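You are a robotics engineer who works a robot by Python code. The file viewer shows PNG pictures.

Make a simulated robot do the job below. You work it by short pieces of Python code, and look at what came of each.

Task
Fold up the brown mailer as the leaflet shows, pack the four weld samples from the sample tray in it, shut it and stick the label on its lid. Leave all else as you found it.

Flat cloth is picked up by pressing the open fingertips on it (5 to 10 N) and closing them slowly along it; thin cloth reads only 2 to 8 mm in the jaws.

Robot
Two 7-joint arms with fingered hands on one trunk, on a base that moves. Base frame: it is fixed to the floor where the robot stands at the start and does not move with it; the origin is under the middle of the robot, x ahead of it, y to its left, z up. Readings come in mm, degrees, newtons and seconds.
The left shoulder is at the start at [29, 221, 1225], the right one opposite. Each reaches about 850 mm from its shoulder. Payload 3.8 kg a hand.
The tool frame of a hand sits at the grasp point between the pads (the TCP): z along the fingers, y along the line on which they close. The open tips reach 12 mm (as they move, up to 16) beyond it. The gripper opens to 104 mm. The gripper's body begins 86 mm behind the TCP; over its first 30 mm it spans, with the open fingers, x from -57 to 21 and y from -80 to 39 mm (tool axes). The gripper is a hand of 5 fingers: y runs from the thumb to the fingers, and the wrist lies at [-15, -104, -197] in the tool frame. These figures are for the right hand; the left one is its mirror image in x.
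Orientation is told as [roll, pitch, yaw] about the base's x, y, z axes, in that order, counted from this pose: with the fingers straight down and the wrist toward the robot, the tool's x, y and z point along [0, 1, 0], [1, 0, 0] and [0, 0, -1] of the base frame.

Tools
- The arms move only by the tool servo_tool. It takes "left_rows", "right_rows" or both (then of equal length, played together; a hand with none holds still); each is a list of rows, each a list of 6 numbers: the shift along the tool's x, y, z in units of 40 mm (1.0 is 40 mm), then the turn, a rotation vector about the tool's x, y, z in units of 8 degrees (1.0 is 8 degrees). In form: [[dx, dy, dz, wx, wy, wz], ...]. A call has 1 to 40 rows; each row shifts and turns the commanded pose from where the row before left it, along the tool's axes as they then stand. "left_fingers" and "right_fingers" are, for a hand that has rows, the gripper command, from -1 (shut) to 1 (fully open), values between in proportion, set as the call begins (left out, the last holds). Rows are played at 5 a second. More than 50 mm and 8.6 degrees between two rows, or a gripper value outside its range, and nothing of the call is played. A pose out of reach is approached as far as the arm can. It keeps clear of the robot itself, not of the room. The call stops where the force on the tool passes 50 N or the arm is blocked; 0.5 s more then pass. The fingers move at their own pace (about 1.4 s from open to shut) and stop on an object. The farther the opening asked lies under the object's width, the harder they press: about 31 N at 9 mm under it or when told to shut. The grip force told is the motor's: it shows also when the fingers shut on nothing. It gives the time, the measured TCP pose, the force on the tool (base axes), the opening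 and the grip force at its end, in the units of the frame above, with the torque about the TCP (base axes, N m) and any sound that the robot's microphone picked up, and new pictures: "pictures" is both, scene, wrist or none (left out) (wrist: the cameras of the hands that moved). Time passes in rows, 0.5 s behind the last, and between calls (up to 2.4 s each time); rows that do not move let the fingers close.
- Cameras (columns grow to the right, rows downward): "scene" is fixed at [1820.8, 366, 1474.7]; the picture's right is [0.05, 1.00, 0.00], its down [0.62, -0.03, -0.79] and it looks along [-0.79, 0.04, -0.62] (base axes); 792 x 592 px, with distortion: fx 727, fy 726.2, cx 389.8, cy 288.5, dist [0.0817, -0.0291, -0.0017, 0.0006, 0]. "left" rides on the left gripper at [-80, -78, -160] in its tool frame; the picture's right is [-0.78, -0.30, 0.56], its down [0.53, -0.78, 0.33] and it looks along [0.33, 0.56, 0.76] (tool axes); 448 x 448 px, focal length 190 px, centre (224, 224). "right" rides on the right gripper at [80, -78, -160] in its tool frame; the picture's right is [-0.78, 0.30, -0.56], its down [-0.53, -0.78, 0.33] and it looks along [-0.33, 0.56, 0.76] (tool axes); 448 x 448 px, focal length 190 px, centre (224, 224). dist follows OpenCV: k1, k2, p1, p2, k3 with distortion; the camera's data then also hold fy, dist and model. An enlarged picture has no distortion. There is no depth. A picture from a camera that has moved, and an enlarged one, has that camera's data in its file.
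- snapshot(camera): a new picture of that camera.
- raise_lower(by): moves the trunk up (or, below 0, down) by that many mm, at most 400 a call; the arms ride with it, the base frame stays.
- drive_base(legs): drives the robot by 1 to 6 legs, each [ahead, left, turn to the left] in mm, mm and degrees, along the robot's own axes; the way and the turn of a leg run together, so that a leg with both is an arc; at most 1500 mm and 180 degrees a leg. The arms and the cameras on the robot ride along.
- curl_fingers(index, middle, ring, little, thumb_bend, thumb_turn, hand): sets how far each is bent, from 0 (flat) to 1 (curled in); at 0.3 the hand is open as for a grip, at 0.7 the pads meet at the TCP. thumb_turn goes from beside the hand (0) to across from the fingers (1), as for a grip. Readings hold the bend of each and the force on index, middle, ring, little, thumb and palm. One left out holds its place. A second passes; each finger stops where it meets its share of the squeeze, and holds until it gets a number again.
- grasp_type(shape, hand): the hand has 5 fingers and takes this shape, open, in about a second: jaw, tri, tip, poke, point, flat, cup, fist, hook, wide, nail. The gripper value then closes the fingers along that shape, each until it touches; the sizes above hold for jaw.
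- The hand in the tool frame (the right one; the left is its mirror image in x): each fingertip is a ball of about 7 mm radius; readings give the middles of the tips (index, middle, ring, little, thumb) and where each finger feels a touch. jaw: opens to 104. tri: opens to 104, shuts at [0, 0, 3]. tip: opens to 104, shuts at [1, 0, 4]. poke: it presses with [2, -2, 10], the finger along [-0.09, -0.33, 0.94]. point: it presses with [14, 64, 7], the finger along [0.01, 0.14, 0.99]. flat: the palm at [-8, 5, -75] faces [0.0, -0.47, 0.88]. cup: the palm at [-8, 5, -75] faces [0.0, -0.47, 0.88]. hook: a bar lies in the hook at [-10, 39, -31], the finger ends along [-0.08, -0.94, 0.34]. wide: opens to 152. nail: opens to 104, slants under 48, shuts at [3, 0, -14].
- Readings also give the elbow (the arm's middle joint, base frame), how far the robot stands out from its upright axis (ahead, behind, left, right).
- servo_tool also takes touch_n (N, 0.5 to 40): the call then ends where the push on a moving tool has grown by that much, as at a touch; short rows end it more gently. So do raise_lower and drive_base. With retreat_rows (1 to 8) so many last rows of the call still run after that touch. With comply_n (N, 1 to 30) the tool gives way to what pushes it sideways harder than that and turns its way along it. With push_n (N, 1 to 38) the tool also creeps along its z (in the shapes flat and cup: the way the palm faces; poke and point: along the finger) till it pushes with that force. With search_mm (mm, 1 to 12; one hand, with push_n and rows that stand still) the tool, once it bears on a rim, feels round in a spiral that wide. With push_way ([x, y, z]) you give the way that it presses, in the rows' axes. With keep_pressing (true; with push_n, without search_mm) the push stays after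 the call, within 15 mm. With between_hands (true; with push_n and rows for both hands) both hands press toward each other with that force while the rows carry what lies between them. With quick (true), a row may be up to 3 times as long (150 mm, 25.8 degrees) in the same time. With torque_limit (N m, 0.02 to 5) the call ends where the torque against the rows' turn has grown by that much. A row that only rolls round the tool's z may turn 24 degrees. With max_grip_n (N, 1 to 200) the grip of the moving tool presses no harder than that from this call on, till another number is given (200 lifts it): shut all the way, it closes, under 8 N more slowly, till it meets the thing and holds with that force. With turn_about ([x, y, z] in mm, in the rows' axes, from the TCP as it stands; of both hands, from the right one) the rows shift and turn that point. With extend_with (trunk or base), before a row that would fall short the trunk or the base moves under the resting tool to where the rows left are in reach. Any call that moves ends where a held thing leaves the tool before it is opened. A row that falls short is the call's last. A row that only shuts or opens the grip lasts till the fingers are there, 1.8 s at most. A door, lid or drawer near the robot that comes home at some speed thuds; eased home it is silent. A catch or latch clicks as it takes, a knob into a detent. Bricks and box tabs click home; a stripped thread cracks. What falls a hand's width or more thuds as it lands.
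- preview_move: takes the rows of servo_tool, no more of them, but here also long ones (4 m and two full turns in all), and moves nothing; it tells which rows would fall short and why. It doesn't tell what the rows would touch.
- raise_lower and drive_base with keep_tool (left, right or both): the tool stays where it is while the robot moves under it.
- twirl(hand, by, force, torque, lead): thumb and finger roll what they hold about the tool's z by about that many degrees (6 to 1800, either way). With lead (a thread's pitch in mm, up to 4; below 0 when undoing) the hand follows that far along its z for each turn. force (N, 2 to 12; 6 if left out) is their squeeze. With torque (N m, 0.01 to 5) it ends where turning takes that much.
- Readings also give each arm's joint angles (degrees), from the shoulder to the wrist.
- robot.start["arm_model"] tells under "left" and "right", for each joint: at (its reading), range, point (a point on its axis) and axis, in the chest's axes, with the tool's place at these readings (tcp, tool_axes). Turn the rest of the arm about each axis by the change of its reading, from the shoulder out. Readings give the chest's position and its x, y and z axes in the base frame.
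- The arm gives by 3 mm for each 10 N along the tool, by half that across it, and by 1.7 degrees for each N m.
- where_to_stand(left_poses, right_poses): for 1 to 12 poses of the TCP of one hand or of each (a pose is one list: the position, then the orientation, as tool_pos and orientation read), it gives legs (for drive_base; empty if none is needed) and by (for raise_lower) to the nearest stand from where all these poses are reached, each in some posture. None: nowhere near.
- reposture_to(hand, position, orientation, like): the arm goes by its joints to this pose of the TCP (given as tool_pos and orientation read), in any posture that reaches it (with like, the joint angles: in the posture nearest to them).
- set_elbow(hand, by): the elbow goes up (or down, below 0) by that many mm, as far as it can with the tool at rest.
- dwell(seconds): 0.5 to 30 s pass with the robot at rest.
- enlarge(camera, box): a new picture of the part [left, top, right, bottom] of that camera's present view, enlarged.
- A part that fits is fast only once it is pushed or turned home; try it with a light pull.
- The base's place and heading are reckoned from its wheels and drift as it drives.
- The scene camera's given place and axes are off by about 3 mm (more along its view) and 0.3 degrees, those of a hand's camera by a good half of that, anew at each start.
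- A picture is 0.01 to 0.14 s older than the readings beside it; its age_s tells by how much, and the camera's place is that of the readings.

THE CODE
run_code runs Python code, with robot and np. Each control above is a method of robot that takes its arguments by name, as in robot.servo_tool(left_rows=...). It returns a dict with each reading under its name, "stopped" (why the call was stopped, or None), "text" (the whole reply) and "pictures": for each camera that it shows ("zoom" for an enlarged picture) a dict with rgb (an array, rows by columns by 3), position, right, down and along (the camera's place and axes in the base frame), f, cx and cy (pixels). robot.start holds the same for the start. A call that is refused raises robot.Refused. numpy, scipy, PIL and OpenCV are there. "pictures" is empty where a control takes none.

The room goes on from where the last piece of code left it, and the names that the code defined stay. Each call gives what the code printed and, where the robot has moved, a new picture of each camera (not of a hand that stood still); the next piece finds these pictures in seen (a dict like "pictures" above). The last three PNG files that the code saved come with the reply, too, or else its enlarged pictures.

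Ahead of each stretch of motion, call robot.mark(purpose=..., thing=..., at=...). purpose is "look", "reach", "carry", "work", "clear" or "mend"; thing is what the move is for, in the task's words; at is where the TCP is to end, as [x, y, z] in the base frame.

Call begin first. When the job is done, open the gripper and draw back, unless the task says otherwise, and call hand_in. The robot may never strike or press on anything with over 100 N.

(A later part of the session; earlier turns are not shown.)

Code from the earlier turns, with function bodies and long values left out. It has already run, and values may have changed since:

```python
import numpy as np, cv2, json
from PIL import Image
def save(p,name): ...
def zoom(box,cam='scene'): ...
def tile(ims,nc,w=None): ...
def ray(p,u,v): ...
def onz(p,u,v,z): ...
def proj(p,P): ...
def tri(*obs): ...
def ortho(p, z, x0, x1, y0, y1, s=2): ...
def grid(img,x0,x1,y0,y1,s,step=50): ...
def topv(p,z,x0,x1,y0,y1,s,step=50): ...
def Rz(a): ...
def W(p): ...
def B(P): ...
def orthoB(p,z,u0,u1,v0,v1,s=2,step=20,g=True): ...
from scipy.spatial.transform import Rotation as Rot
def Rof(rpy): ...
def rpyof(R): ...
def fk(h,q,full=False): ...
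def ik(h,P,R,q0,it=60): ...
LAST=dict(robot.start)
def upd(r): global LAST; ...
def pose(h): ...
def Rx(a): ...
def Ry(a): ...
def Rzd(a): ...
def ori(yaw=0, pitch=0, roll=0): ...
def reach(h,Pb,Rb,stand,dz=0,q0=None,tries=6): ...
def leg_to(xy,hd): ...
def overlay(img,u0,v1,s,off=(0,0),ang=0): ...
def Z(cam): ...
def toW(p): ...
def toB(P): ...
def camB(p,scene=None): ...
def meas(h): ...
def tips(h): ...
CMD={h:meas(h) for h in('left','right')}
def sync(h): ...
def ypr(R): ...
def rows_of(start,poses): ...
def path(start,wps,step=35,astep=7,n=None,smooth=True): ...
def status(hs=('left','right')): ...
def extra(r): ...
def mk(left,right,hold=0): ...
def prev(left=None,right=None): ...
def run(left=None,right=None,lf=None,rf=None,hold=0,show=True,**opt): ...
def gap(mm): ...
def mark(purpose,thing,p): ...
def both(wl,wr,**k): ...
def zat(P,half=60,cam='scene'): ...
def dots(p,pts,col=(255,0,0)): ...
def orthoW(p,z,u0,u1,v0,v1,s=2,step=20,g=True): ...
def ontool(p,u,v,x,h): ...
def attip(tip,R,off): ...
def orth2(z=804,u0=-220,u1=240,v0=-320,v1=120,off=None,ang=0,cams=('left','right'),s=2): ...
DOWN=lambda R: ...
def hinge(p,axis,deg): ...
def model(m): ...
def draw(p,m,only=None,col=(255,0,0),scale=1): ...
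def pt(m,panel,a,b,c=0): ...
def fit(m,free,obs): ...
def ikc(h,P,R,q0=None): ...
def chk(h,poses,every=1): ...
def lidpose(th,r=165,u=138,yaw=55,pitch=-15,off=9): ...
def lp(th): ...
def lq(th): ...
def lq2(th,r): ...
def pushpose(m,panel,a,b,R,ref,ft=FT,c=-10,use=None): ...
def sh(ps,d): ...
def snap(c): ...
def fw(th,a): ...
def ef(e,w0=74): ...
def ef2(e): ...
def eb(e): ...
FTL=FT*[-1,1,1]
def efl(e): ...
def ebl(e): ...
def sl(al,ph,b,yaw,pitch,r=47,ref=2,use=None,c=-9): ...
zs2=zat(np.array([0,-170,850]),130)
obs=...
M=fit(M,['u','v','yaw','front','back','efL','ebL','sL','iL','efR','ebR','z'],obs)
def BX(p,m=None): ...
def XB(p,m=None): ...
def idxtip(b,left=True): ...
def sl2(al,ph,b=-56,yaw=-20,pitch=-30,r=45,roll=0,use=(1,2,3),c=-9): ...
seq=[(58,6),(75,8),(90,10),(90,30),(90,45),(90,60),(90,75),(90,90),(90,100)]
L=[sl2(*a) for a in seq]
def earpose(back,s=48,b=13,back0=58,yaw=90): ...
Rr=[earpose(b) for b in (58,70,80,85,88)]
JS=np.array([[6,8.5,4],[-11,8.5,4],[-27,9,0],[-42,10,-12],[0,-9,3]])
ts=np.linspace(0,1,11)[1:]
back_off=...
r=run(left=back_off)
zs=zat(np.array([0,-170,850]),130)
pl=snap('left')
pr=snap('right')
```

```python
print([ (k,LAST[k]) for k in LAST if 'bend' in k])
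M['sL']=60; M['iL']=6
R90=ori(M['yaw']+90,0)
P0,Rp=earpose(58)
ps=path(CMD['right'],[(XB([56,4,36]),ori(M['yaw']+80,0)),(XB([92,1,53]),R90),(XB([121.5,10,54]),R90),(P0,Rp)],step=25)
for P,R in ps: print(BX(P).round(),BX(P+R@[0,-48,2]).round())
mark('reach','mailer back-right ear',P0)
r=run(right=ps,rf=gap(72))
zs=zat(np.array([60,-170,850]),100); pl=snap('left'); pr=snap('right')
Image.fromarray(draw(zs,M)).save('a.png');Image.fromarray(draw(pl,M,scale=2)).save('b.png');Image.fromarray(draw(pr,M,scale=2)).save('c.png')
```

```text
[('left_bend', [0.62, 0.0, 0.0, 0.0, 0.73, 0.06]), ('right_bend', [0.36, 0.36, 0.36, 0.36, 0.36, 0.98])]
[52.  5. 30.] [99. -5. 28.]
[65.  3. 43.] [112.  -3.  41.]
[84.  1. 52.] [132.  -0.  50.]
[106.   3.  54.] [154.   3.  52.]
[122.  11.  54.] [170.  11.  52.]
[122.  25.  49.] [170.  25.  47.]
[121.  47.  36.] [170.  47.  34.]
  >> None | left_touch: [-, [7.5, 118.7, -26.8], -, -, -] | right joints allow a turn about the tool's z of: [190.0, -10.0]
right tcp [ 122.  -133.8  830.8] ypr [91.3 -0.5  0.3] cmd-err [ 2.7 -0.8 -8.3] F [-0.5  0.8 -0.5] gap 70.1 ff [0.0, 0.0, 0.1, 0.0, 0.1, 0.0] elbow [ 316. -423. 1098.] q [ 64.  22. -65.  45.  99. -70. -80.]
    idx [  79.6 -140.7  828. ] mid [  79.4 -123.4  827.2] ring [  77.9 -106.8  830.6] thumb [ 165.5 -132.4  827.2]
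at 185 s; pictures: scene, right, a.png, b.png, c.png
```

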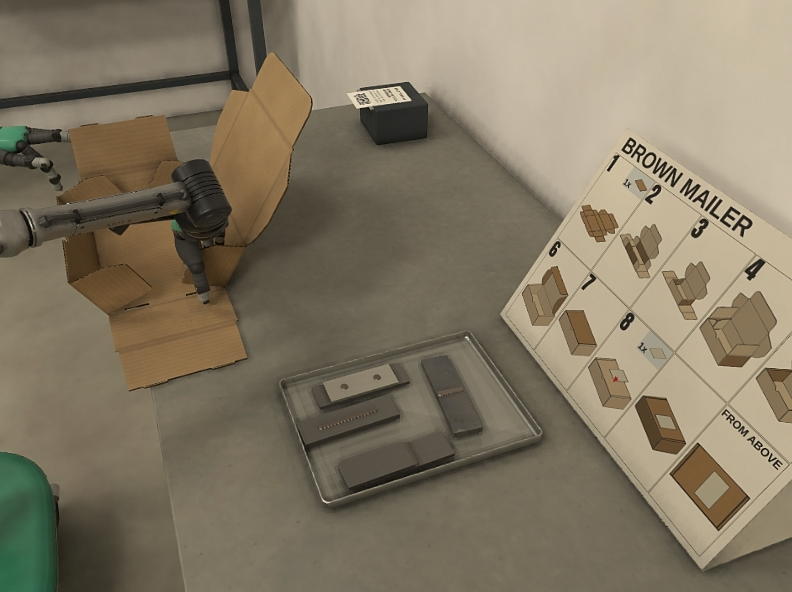

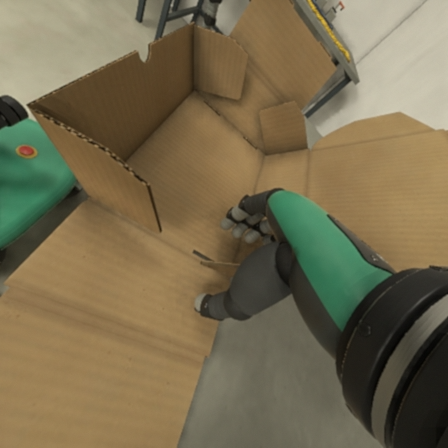

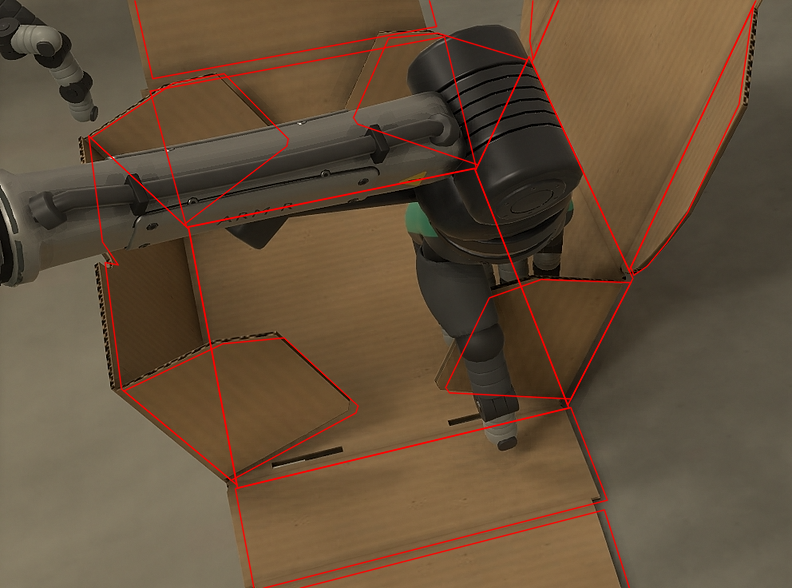

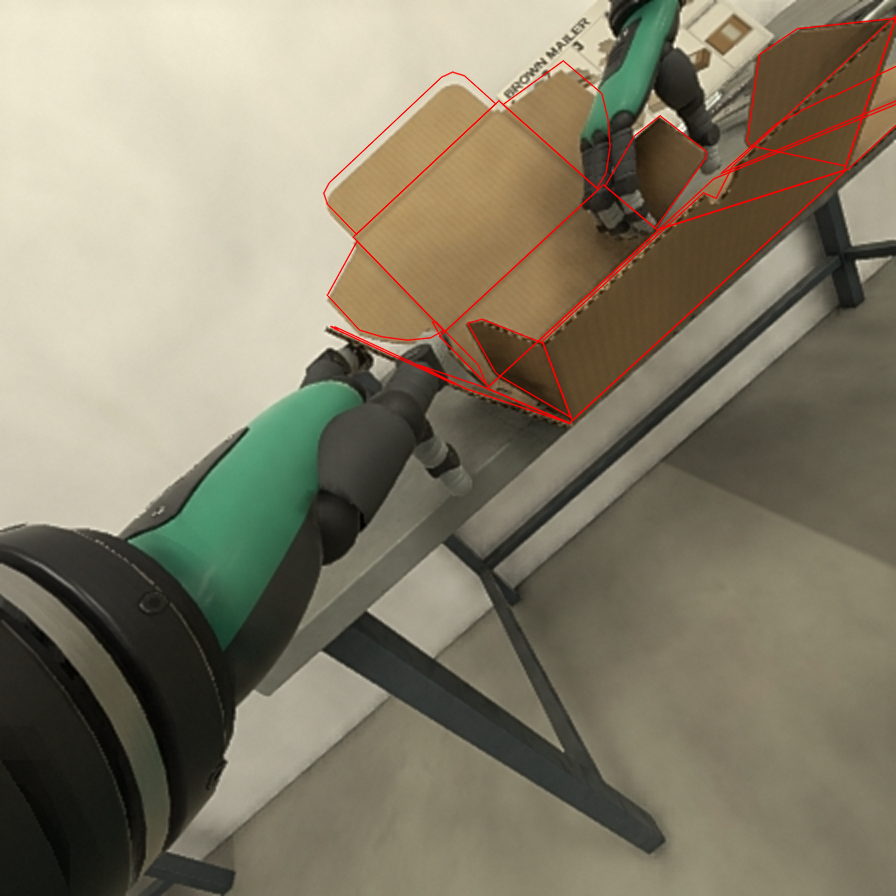

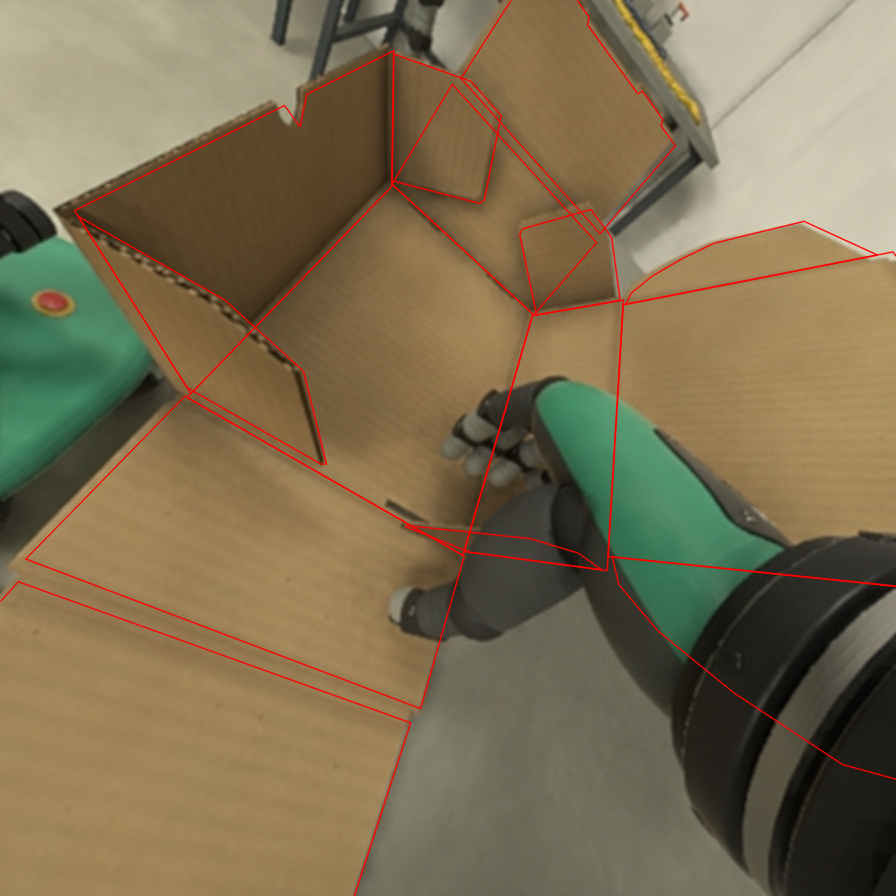

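```python
sync('right')
P0,Rp=earpose(58,s=48,b=13.5)
mark('reach','mailer back-right ear',P0)
r=run(right=[(P0,Rp)],hold=6,rf=-1,max_grip_n=20)
print(LAST['right_fingertips'])
M['ebR']=90
zs=zat(np.array([60,-170,850]),100); pl=snap('left'); pr=snap('right')
Image.fromarray(draw(zs,M)).save('a.png');Image.fromarray(draw(pr,M,scale=2)).save('c.png')
```

```text
>> None | left_mean force: [-0.23, -0.28, -0.21] | right_mean force: [0.04, 0.22, -0.01] | right joints allow a turn about the tool's z of: [190.0, -10.0]
right tcp [ 118.4 -132.6  838.9] ypr [91.7  0.2 -0. ] cmd-err [-0.9  0.2 -0.6] F [0.4 0.3 0.2] gap 22.2 ff [0.0, 0.0, 0.0, 0.0, 0.2, 0.1] elbow [ 318. -423. 1102.] q [ 65.  22. -65.  47.  98. -71. -79.]
    idx [ 101.4 -139.8  834.7] mid [ 102.5 -122.3  835.3] ring [ 101.  -106.1  839. ] thumb [ 138.7 -133.2  836.1]
[[6.7, 17.2, 4.1], [-10.8, 15.6, 3.5], [-27.0, 16.6, -0.2], [-43.0, 13.6, -11.6], [1.2, -20.2, 2.9]]
at 187 s; pictures: scene, right, a.png, c.png
```

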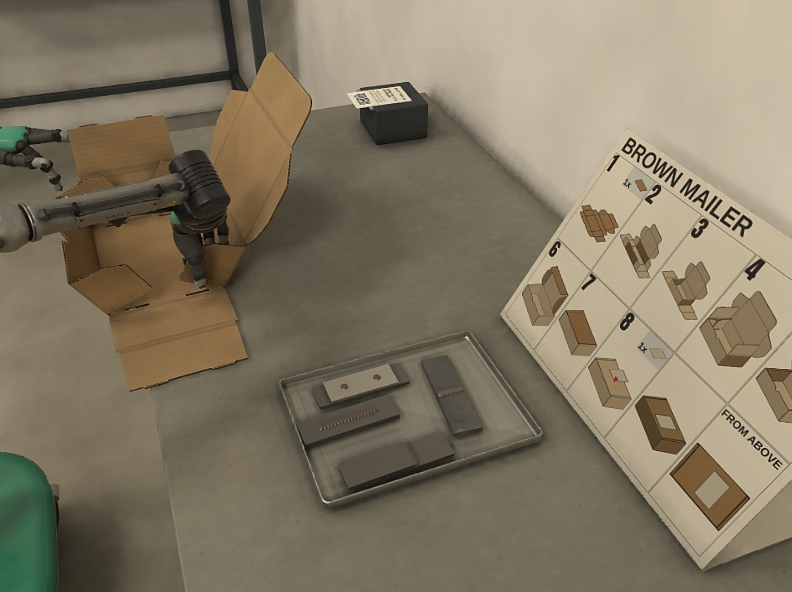

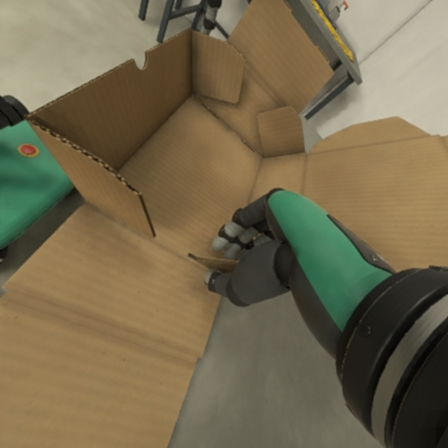

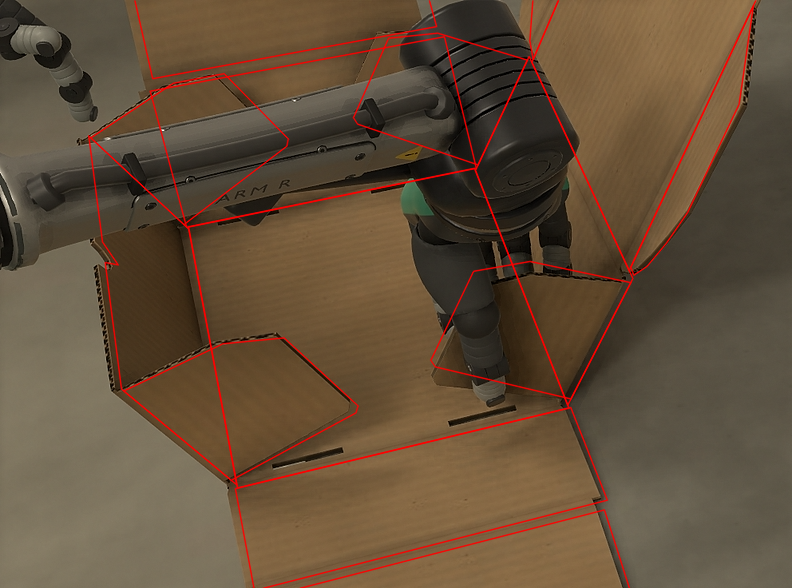

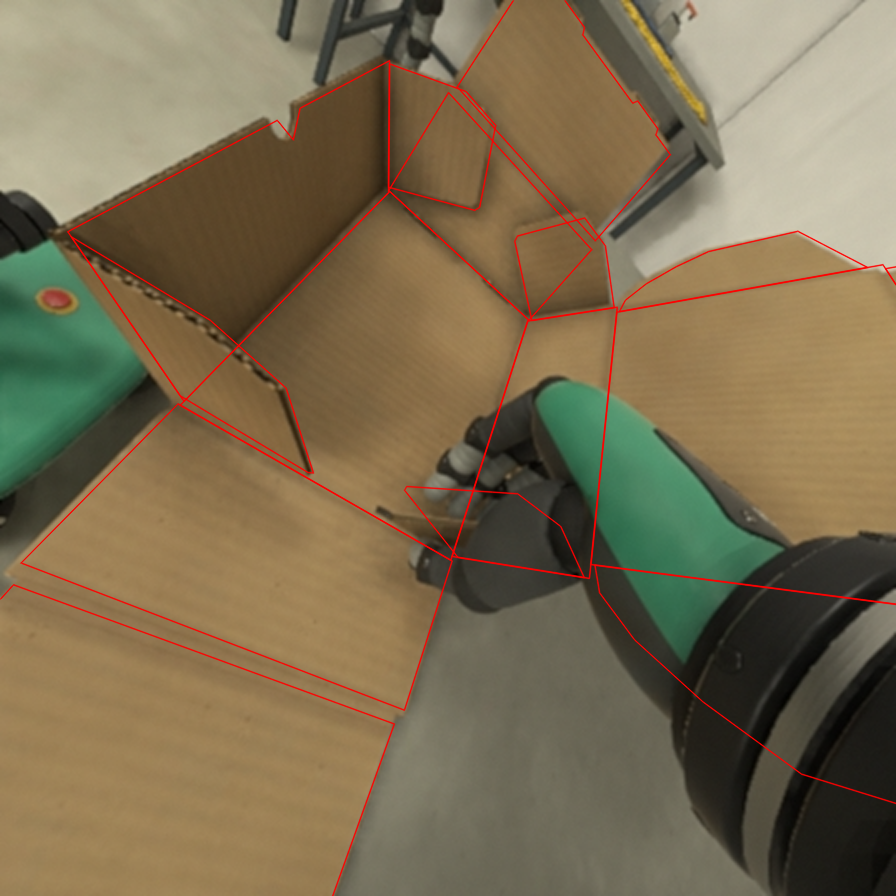

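```python
r=upd(robot.dwell(seconds=0.5)); extra(r); status(['right']); print(LAST['right_fingertips'],LAST['right_bend'],[ (k,LAST[k]) for k in LAST if 'grip' in k])
zs=zat(np.array([60,-170,850]),100); pr=snap('right')
Image.fromarray(draw(zs,M)).save('a.png');Image.fromarray(draw(pr,M,scale=2)).save('c.png')
```

```text
>> None | left_mean force: [-0.04, 0.28, -0.18] | left_touch: [-, [7.3, 115.8, -34.9], -, -, -] | right_mean force: [-0.28, -0.02, 0.11] | right_touch: [[10.9, -0.8, 2.6], [-10.4, -1.8, 3.2], [-26.7, -3.3, -0.2], -, [1.9, -3.9, 3.4]]
right tcp [ 118.6 -132.4  838.7] ypr [91.7  0.2 -0. ] cmd-err [-0.7  0.4 -0.8] F [ 1.7 -0.   0.2] gap 0.0 ff [14.3, 3.8, 2.3, 0.2, 21.3, 0.0] elbow [ 318. -423. 1102.] q [ 65.  22. -65.  47.  98. -71. -79.]
    idx [ 116.1 -144.   835.2] mid [ 114.5 -122.4  835.3] ring [ 115.1 -105.3  838.6] thumb [ 127.5 -134.4  835.4]
[[11.5, 2.9, 3.5], [-10.1, 3.8, 3.4], [-27.2, 2.7, 0.1], [-44.1, 2.0, -11.9], [2.3, -8.8, 3.3]] [0.71, 0.71, 0.71, 0.72, 0.68, 1.0] [('left_gripper_force', 0.5), ('right_gripper_force', 19.7)]
at 188 s; pictures: scene, right, a.png, c.png
```

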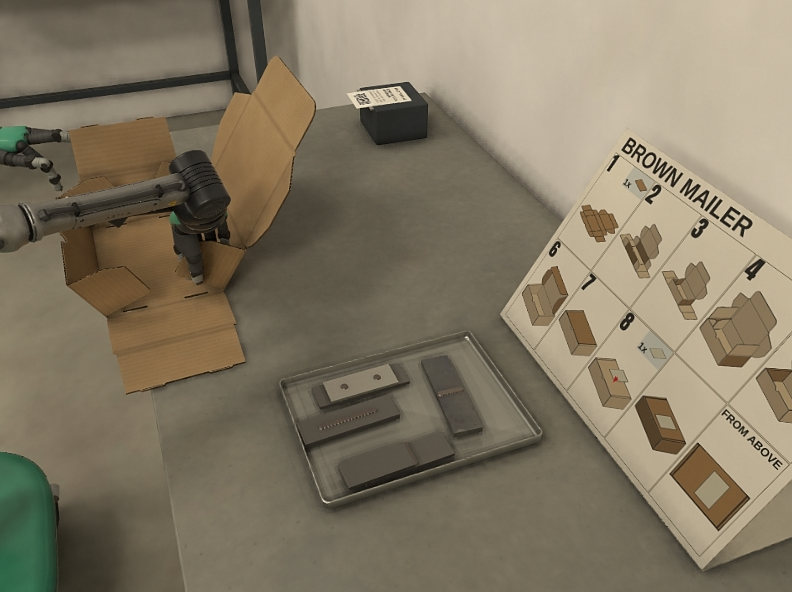

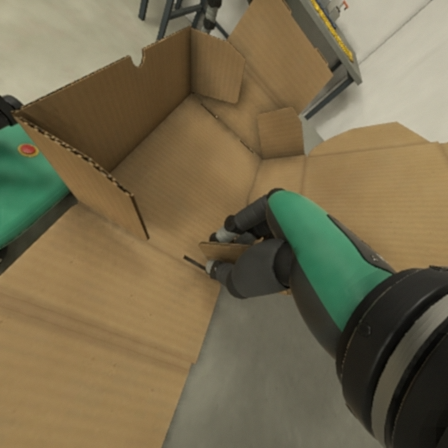

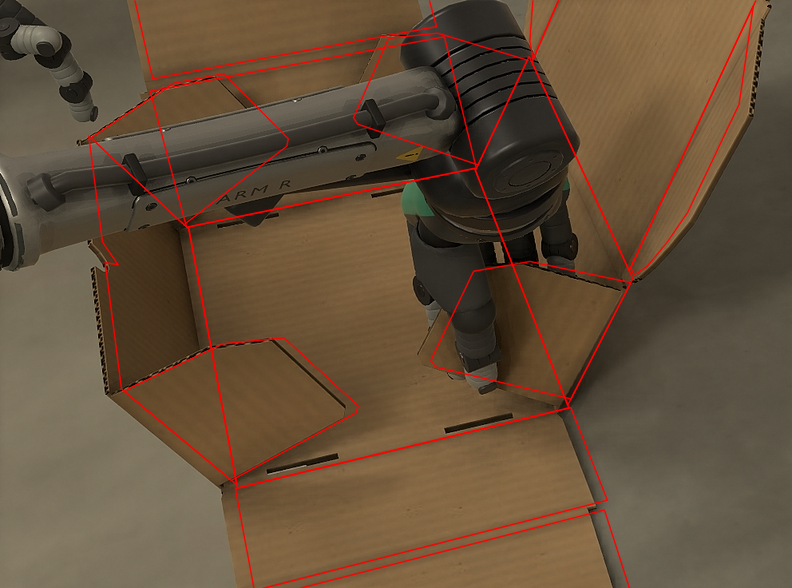

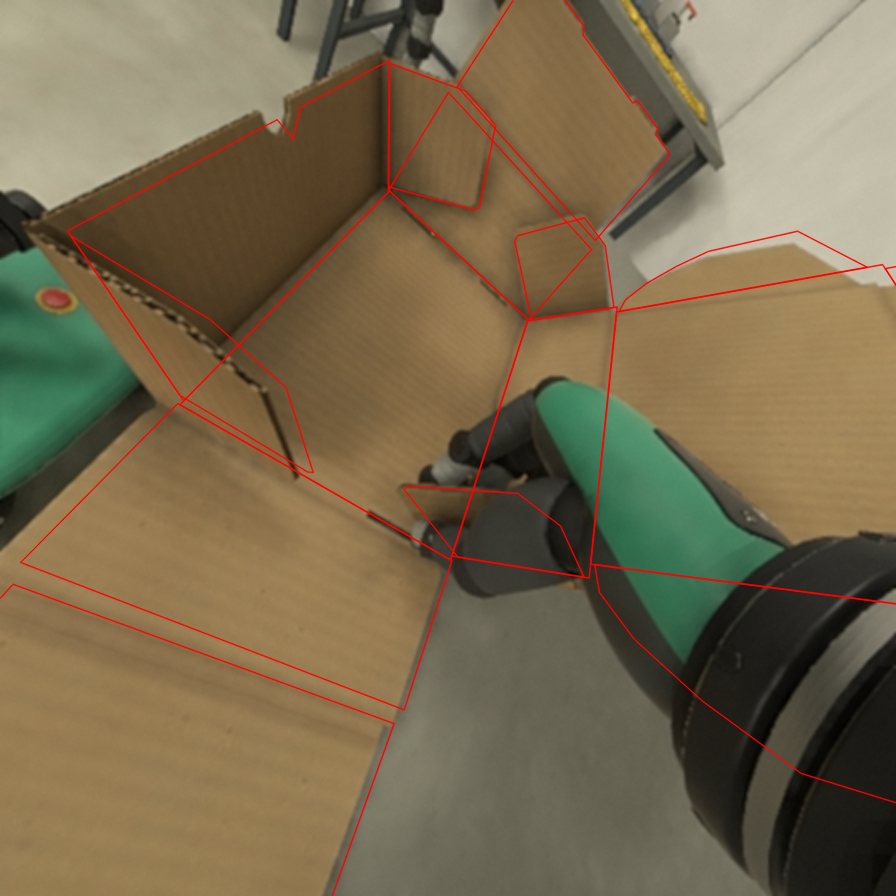

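```python
obs=[(pr,'base',124,-82,80,202.5),(pr,'sR',202,82,192.5,362.5),(pr,'base',118,27,184,257),(pr,'front',121.5,-159,15,114),(pr,'front',-121.5,-159,192.5,28.5),(pr,'efR',197.5,-88,148.5,238.5),(pr,'efR',197.5,-141,132.5,195),(pr,'base',-121,-79.5,192.5,94),(pr,'base',-121,79.5,264,159),(pr,'ebR',197.5,88,200,243.5),
(zs,'base',118,-60,268,471),(zs,'base',118,-27,338,456),(zs,'base',118,27,445,430),(zs,'base',118,60,512,415),(zs,'sR',202,82,597,505),(zs,'back',121.5,160,626,287),(zs,'ebR',197.5,88,419,357),(pr,'iL',-283,76,335,77),(pr,'sL',-202,82,298,119)]
M=fit(M,['u','v','yaw','front','back','efR','ebR','z','sL'],obs)
Image.fromarray(draw(zs,M)).save('a.png');Image.fromarray(draw(pr,M,scale=2)).save('c.png')
T=model(M)[1]['ebR']; 
for t in tips('right'): print((np.linalg.inv(T)@np.r_[t,1])[:3]-[121.5,81,0])
```

```text
{'u': 5.9, 'v': -187.1, 'yaw': 0.9, 'front': 64.2, 'back': 56.8, 'efR': 79.4, 'ebR': 92.4, 'z': 805.5, 'sL': 59.5} res mm [-3.  -1.4  3.6 -0.2  0.2 -1.2  1.  -5.2  0.4 -2.9 -0.2  0.1  0.6  0.5
 -0.6  1.4 -2.8  1.3 -0.5 -1.1  1.   2.3  0.8  1.5  3.1  1.4  2.7  1.
  0.6  1.4  1.4 -1.3  1.6  1.3  0.4 -2.  -3.9  6.8]
[49.79387016  3.16188264  8.60146527]
[31.85120188 15.06225925 10.55637994]
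[19.31565633 27.1975176  10.23141429]
[11.72905582 46.49862059 10.12693358]
[41.61385098  8.48994175 -2.63548593]
at 188 s; pictures: a.png, c.png
```

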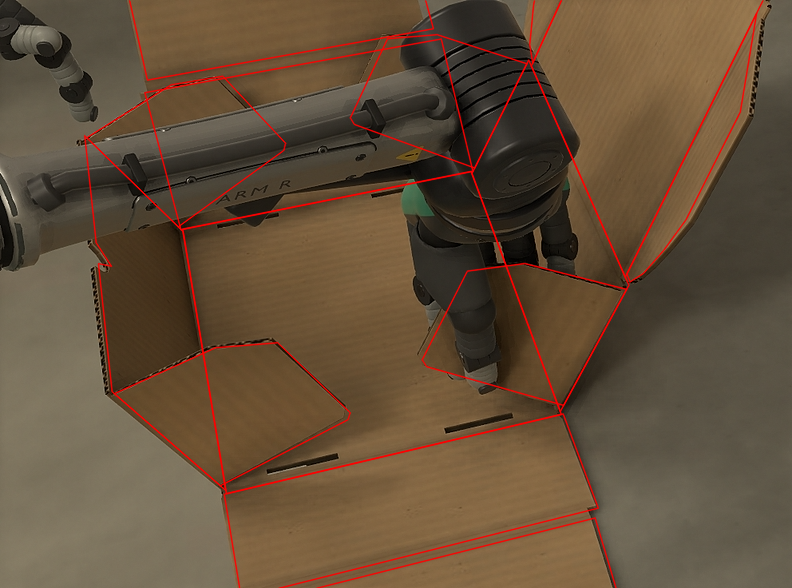

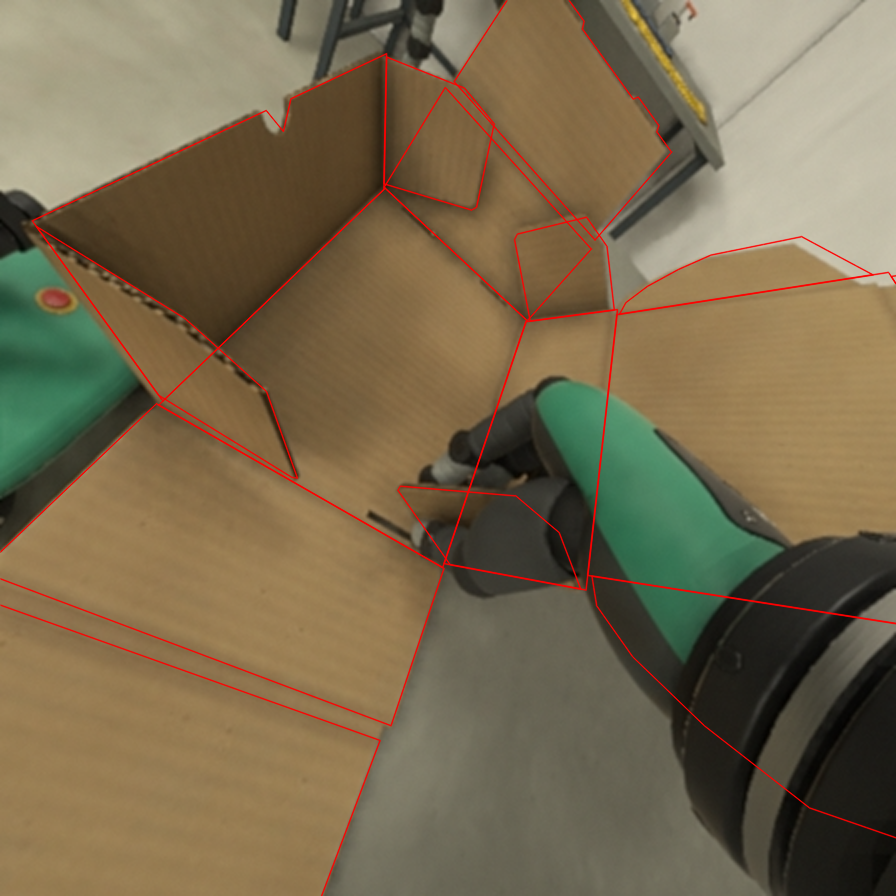

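```python
M['z']=803.5; M['u']=4.5; M['v']=-186.5
FL2=np.array(LAST['left_fingertips'])[:4]; FL2[1]=[11,110.8,-29.4]
def sl2(al,ph,b=-56,yaw=-20,pitch=-30,r=50,roll=0,use=(1,2,3),c=-8):
    return pushpose({**M,'sL':al,'iL':ph},'iL',-208.5-r,b,ori(M['yaw']+yaw,pitch,roll),1,ft=FL2,use=use,c=c)
def about(pose,p0,axis,ang):
    Q=Rot.from_rotvec(np.radians(ang)*np.array(axis,float)/np.linalg.norm(axis)).as_matrix()
    return (p0+Q@(pose[0]-p0),Q@pose[1])
ux=Rzd(M['yaw'])@[1,0,0]; H=XB([0,81,0])
N=9
Rr=[about(CMD['right'],H,ux,a) for a in np.linspace(0,27,N+1)[1:]]
Ls=[sl2(a,p) for a,p in zip([63,68,73,78,82,85,87,88,88],[6,6,7,8,9,10,10,10,10])]
print(BX(CMD['left'][0]).round(),[BX(p[0]).round().tolist() for p in Ls])
prev(left=Ls,right=Rr)
mark('work','mailer back wall and left side flap',Rr[-1][0])
r=run(left=Ls,right=Rr)
M.update(back=84,sL=88,iL=10,efL=92,ebL=92)
zs=zat(np.array([0,-170,860]),130); pl=snap('left'); pr=snap('right')
Image.fromarray(draw(zs,M)).save('a.png');Image.fromarray(draw(pl,M,scale=2)).save('b.png');Image.fromarray(draw(pr,M,scale=2)).save('c.png')
```

```text
[-220. -135.   36.] [[-205.0, -136.0, 38.0], [-194.0, -136.0, 43.0], [-182.0, -136.0, 48.0], [-170.0, -136.0, 51.0], [-160.0, -136.0, 53.0], [-152.0, -136.0, 54.0], [-147.0, -136.0, 54.0], [-145.0, -136.0, 54.0], [-145.0, -136.0, 54.0]]
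every row is in reach
left fingertips at the last pose, as now bent (base frame): [[792.0, -133.0, 864.0], [777.0, -68.0, 939.0], [755.0, -78.0, 928.0], [732.0, -102.0, 926.0], [828.0, -126.0, 927.0]]
right fingertips at the last pose, as now bent (base frame): [[975.0, 89.0, 813.0], [969.0, 107.0, 823.0], [965.0, 120.0, 834.0], [962.0, 128.0, 852.0], [985.0, 100.0, 817.0]]
  >> None | left_touch: [-, [6.3, 115.2, -26.5], -, -, -] | right_touch: [[4.8, 0.6, 4.3], [-10.3, -2.7, 3.6], [-25.9, -5.4, -1.7], -, [0.2, -3.3, 2.7]] | left joints allow a turn about the tool's z of: [290.0, -20.0] | right joints allow a turn about the tool's z of: [110.0, -150.0]
left tcp [-138.1 -323.6  858.3] ypr [-19.1 -29.7  -0.2] cmd-err [0.  1.3 0.6] F [-0.6 -0.  -0.4] gap 57.7 ff [0.0, 0.5, 0.1, 0.0, 0.0, 0.1] elbow [-261. -822.  973.] q [-31.  12.  -2. 132.  27. -31. -21.]
    idx [-126.6 -309.1  863.7] mid [-122.5 -242.4  938.6] ring [-145.4 -245.1  926.8] thumb [ -91.6 -312.9  927.5]
right tcp [ 117.3 -145.4  822.6] ypr [ 91.3   0.8 -27.1] cmd-err [-2.2  0.5  0.3] F [1.  0.2 0.7] gap 0.0 ff [12.2, 4.2, 1.1, 0.1, 18.0, 0.0] elbow [ 402. -482. 1081.] q [ 53.  40. -68.  82.  84. -40. -74.]
    idx [ 112.4 -147.8  816.4] mid [ 113.9 -134.7  823.9] ring [ 115.5 -121.6  835.8] thumb [ 124.9 -144.7  820.5]
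at 191 s; pictures: scene, right, left, a.png, b.png, c.png
```

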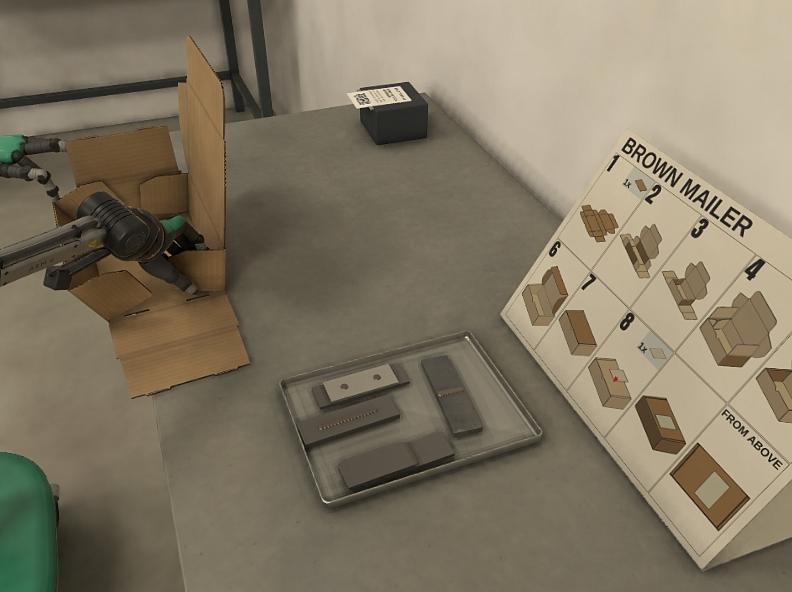

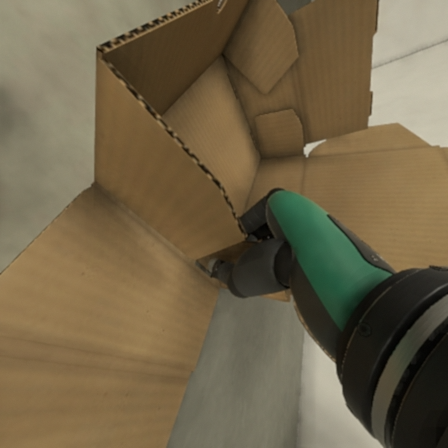

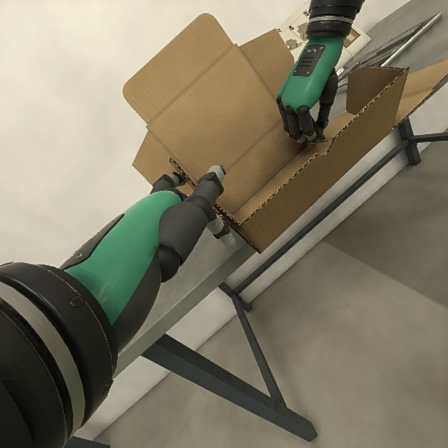

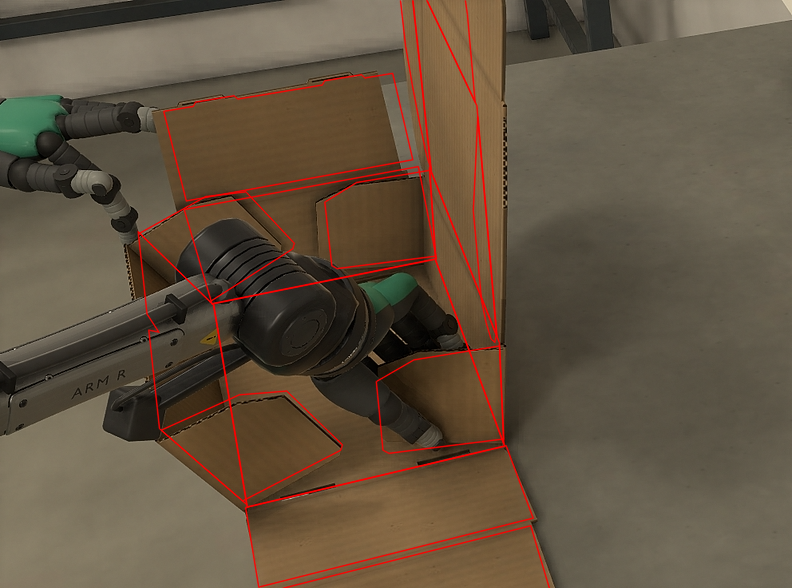

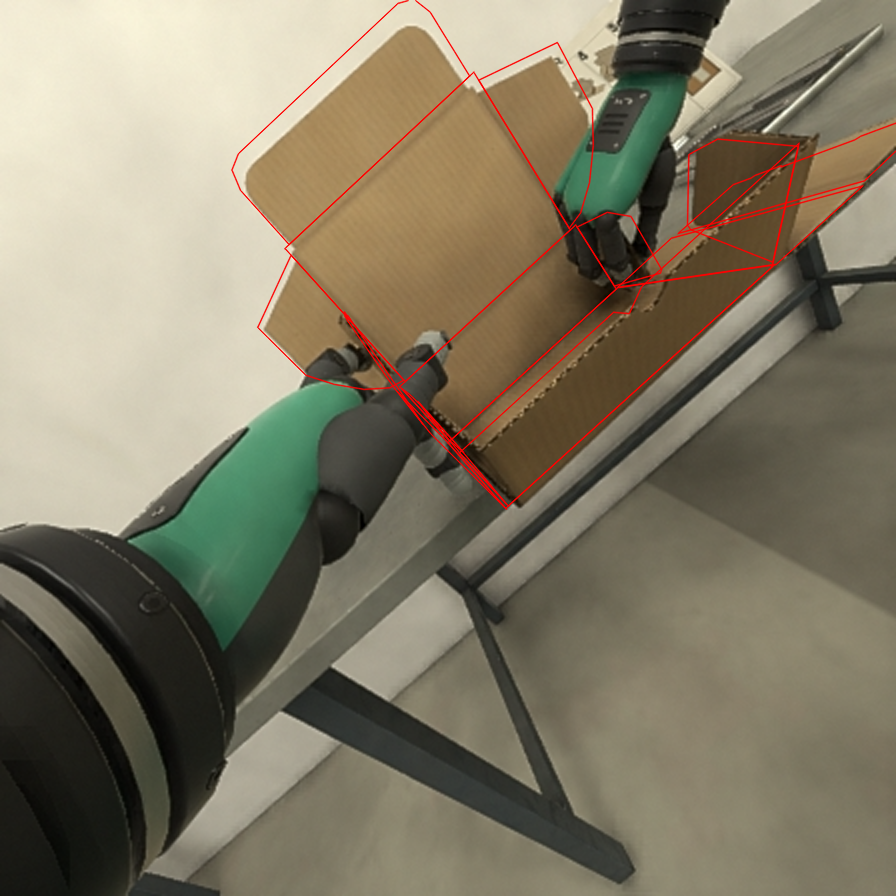

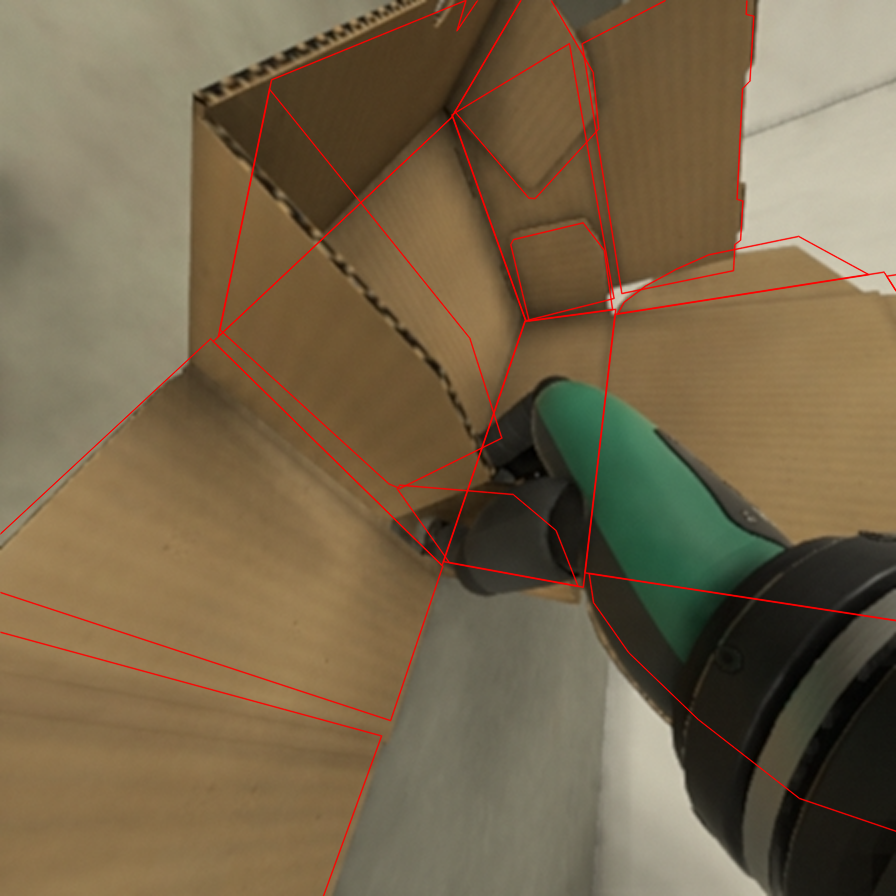

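```python
obs=[(pr,'base',124,-82,94.5,181),(pr,'sR',202,82,190.5,376),(pr,'front',121.5,-159,99.5,48.5),(pr,'efR',197.5,-88,245,237),(pr,'efR',197.5,-141,221,192),(pr,'base',-121,-79.5,223,54),(pr,'base',-121,79.5,261,158),(pr,'iL',-283,76,370.5,128),(pr,'efL',-197.5,-88,265,94),(pr,'ebL',-197.5,88,255,117),
(zs,'base',118,-60,281,497),(zs,'base',118,-27,335,485),(zs,'base',118,27,418,463),(zs,'base',118,60,470,451),(zs,'sR',202,82,538,520),(zs,'back',121.5,160,505,345),(zs,'iL',-283,-76,152,110),(zs,'iL',-283,76,377,71),(zs,'back',-121.5,160,422,177),(zs,'front',121.5,-159,160,440),
(pl,'front',121.5,-159,409,67.5),(pl,'front',-121.5,-159,240.5,225),(pl,'base',-124,-82,260,253),(pl,'base',124,-82,394,127),(pl,'lid',114,318,236.5,45),(pl,'lid',-114,318,147,125),(zs,'lid',114,318,505,103)]
M=fit(M,['u','v','yaw','front','back','efR','efL','ebL','z','sL','iL','lid'],obs)
Image.fromarray(draw(zs,M)).save('a.png');Image.fromarray(draw(pl,M,scale=2)).save('b.png');Image.fromarray(draw(pr,M,scale=2)).save('c.png')
print([BX(t).round().tolist() for t in tips('left')],[BX(t).round().tolist() for t in tips('right')])
```

```text
{'u': 11.6, 'v': -188.1, 'yaw': 2.7, 'front': 60.3, 'back': 83.6, 'efR': 95.3, 'efL': 92.4, 'ebL': 87.3, 'z': 801.2, 'sL': 87.7, 'iL': -0.0, 'lid': -3.2} res mm [  1.4   1.5   4.3 -14.4  -0.5  -3.7 -48.5 -11.2  46.1   5.4  -3.9   5.1
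  -2.5   1.2  -8.3  -0.1   0.9   0.5  -1.4  -0.7   3.6   4.4   3.2   3.1
   4.7   3.2   3.8   2.5   2.8   2.1  -0.1   2.1   1.7   1.    3.6  -0.1
   1.2  -2.4  -1.7   4.2   3.2  -0.1   3.9  -0.2   0.9  -1.9  -4.5   3.2
  -0.7  -4.7  -1.8   1.    3.2   4.3]
[[-144.0, -114.0, 62.0], [-136.0, -48.0, 137.0], [-160.0, -50.0, 126.0], [-190.0, -63.0, 125.0], [-109.0, -120.0, 126.0]] [[103.0, 36.0, 15.0], [105.0, 48.0, 23.0], [107.0, 61.0, 35.0], [108.0, 68.0, 52.0], [115.0, 38.0, 19.0]]
at 191 s; pictures: a.png, b.png, c.png
```

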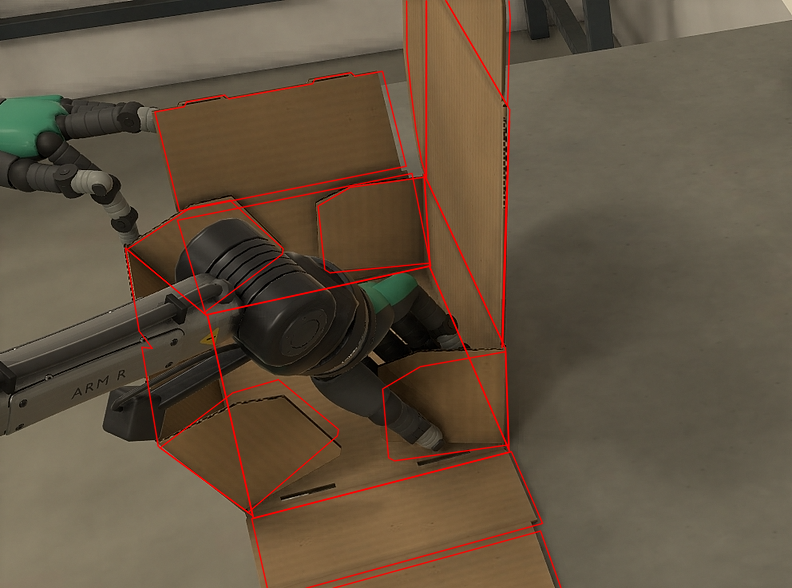

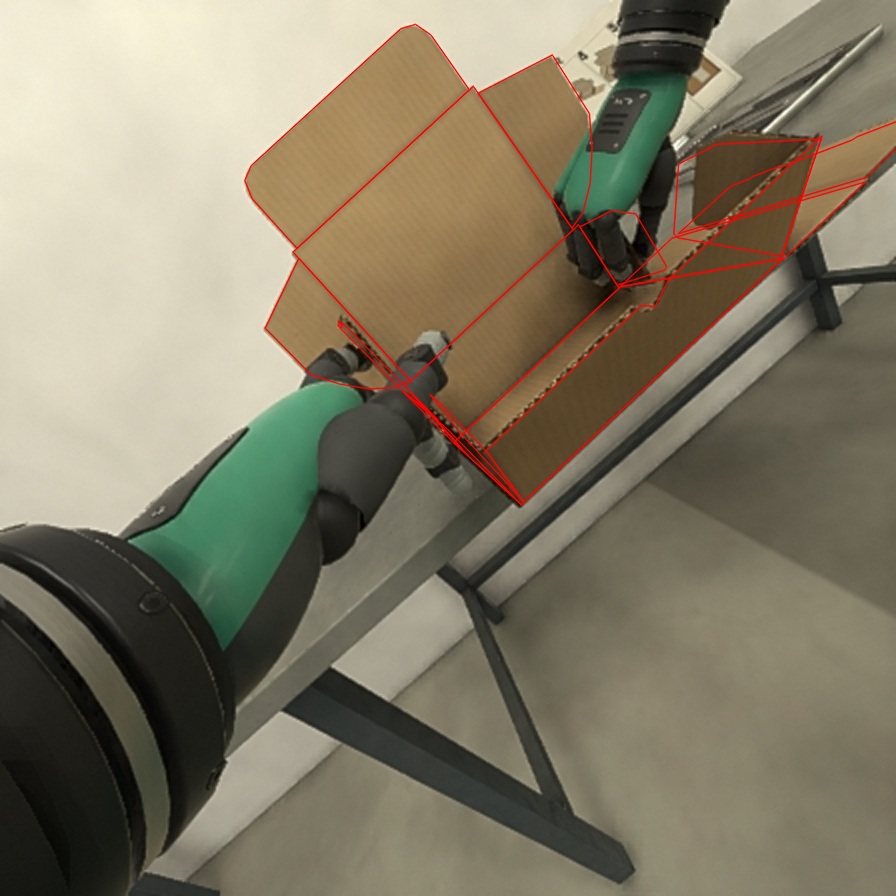

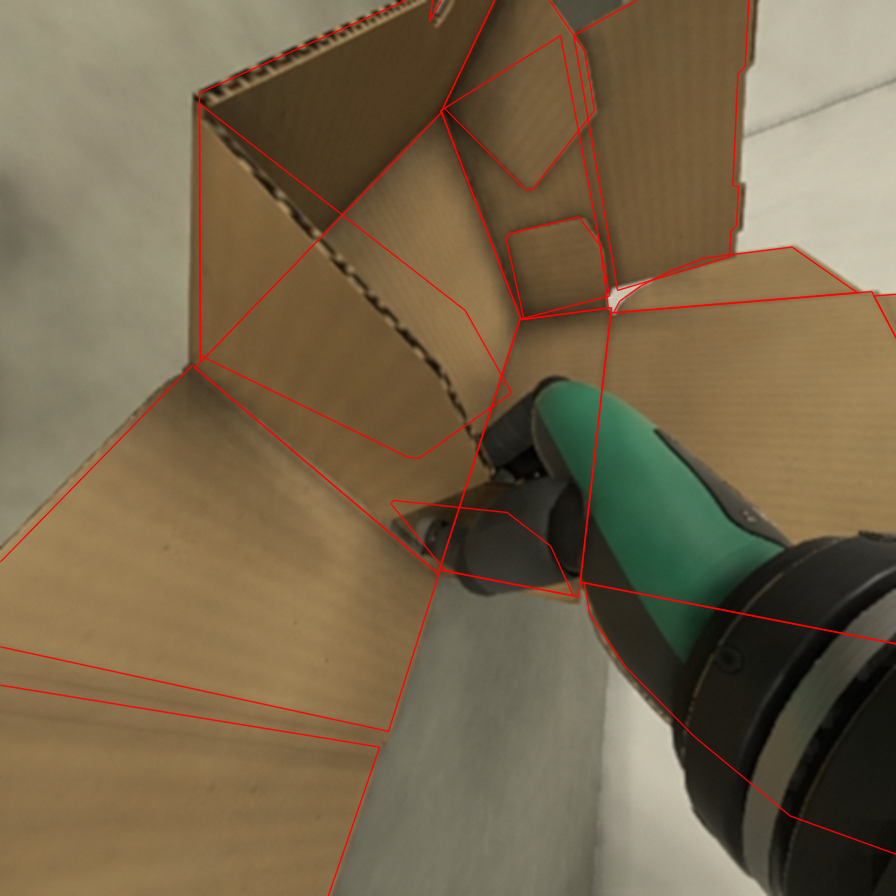

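```python
obs[3]=(pr,'efR',197.5,-141,245,237); obs[4]=(pr,'efR',174,-154,221,192); obs.append((pr,'efR',197.5,-88,196,260))
M=fit(M,['u','v','yaw','front','back','efR','efL','ebL','z','sL','iL','lid'],obs)
ux=Rzd(M['yaw'])@[1,0,0]; H=XB([0,81,0])
sync('right')
goal=about(CMD['right'],H,ux,3.5)
goal=(goal[0]+[0,0,-1.5],goal[1])
print(BX(CMD['right'][0]),BX(goal[0]))
mark('work','mailer base (hold down)',goal[0])
r=run(right=[goal],hold=5,push_n=14,push_way=DOWN(goal[1]),keep_pressing=True)
print(LAST['right_fingertips'])
zs=zat(np.array([0,-170,860]),130); pl=snap('left'); pr=snap('right')
Image.fromarray(draw(zs,M)).save('a.png');Image.fromarray(draw(pl,M,scale=2)).save('b.png');Image.fromarray(draw(pr,M,scale=2)).save('c.png')
```

```text
{'u': 13.1, 'v': -189.3, 'yaw': 2.8, 'front': 62.1, 'back': 83.0, 'efR': 76.6, 'efL': 91.0, 'ebL': 90.4, 'z': 802.8, 'sL': 448.5, 'iL': -720.0, 'lid': -3.1} res mm [ -1.1   1.7   4.8 -11.8   5.8  -1.6  -3.2   1.9   0.   -7.7  -3.7   2.8
  -2.    0.5  -5.9  -0.4   0.6   0.3  -0.9  -0.4   2.3   4.3   2.    3.
   3.6   3.    2.8   2.2   2.1   1.8  -0.1   1.4  -0.2   1.4   2.2  -0.1
   0.5  -3.1  -0.8   2.3   1.5  -6.3   2.7  -6.3   2.3  -4.   -2.1  -0.6
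  -1.   -6.1  -2.   -0.8   4.7   3.1  -3.5  -0.9]
[106.20633792  38.74134129  19.8       ] [106.20633792  37.61140112  15.68323961]
  >> None | left_mean force: [-0.31, -0.24, 0.08] | left_touch: [-, [7.5, 116.1, -26.8], -, -, -] | right_mean force: [0.95, -0.22, 13.57] | right_still pressing with: 14 | right_touch: [[8.5, 2.9, 6.7], [-9.7, -2.8, 3.3], [-25.6, -5.4, -1.1], -, [0.4, -4.1, 3.5]] | right joints allow a turn about the tool's z of: [90.0, -180.0]
right tcp [ 117.9 -144.1  818.7] ypr [ 91.2   0.2 -31.2] cmd-err [0. 0. 0.] F [ 0.8  0.8 15.5] gap 0.0 ff [29.1, 3.4, 0.5, 0.0, 22.3, 0.0] elbow [ 406. -490. 1073.] q [ 51.  41. -68.  83.  82. -35. -76.]
    idx [ 114.1 -148.5  810.9] mid [ 115.8 -133.8  821.5] ring [ 117.  -120.5  833. ] thumb [ 125.5 -143.2  816.6]
[[7.8, 4.0, 4.4], [-10.3, 1.9, 2.9], [-27.6, 0.4, 0.0], [-41.2, 0.1, -13.2], [0.5, -7.6, 2.2]]
at 193 s; pictures: scene, right, a.png, b.png, c.png
```

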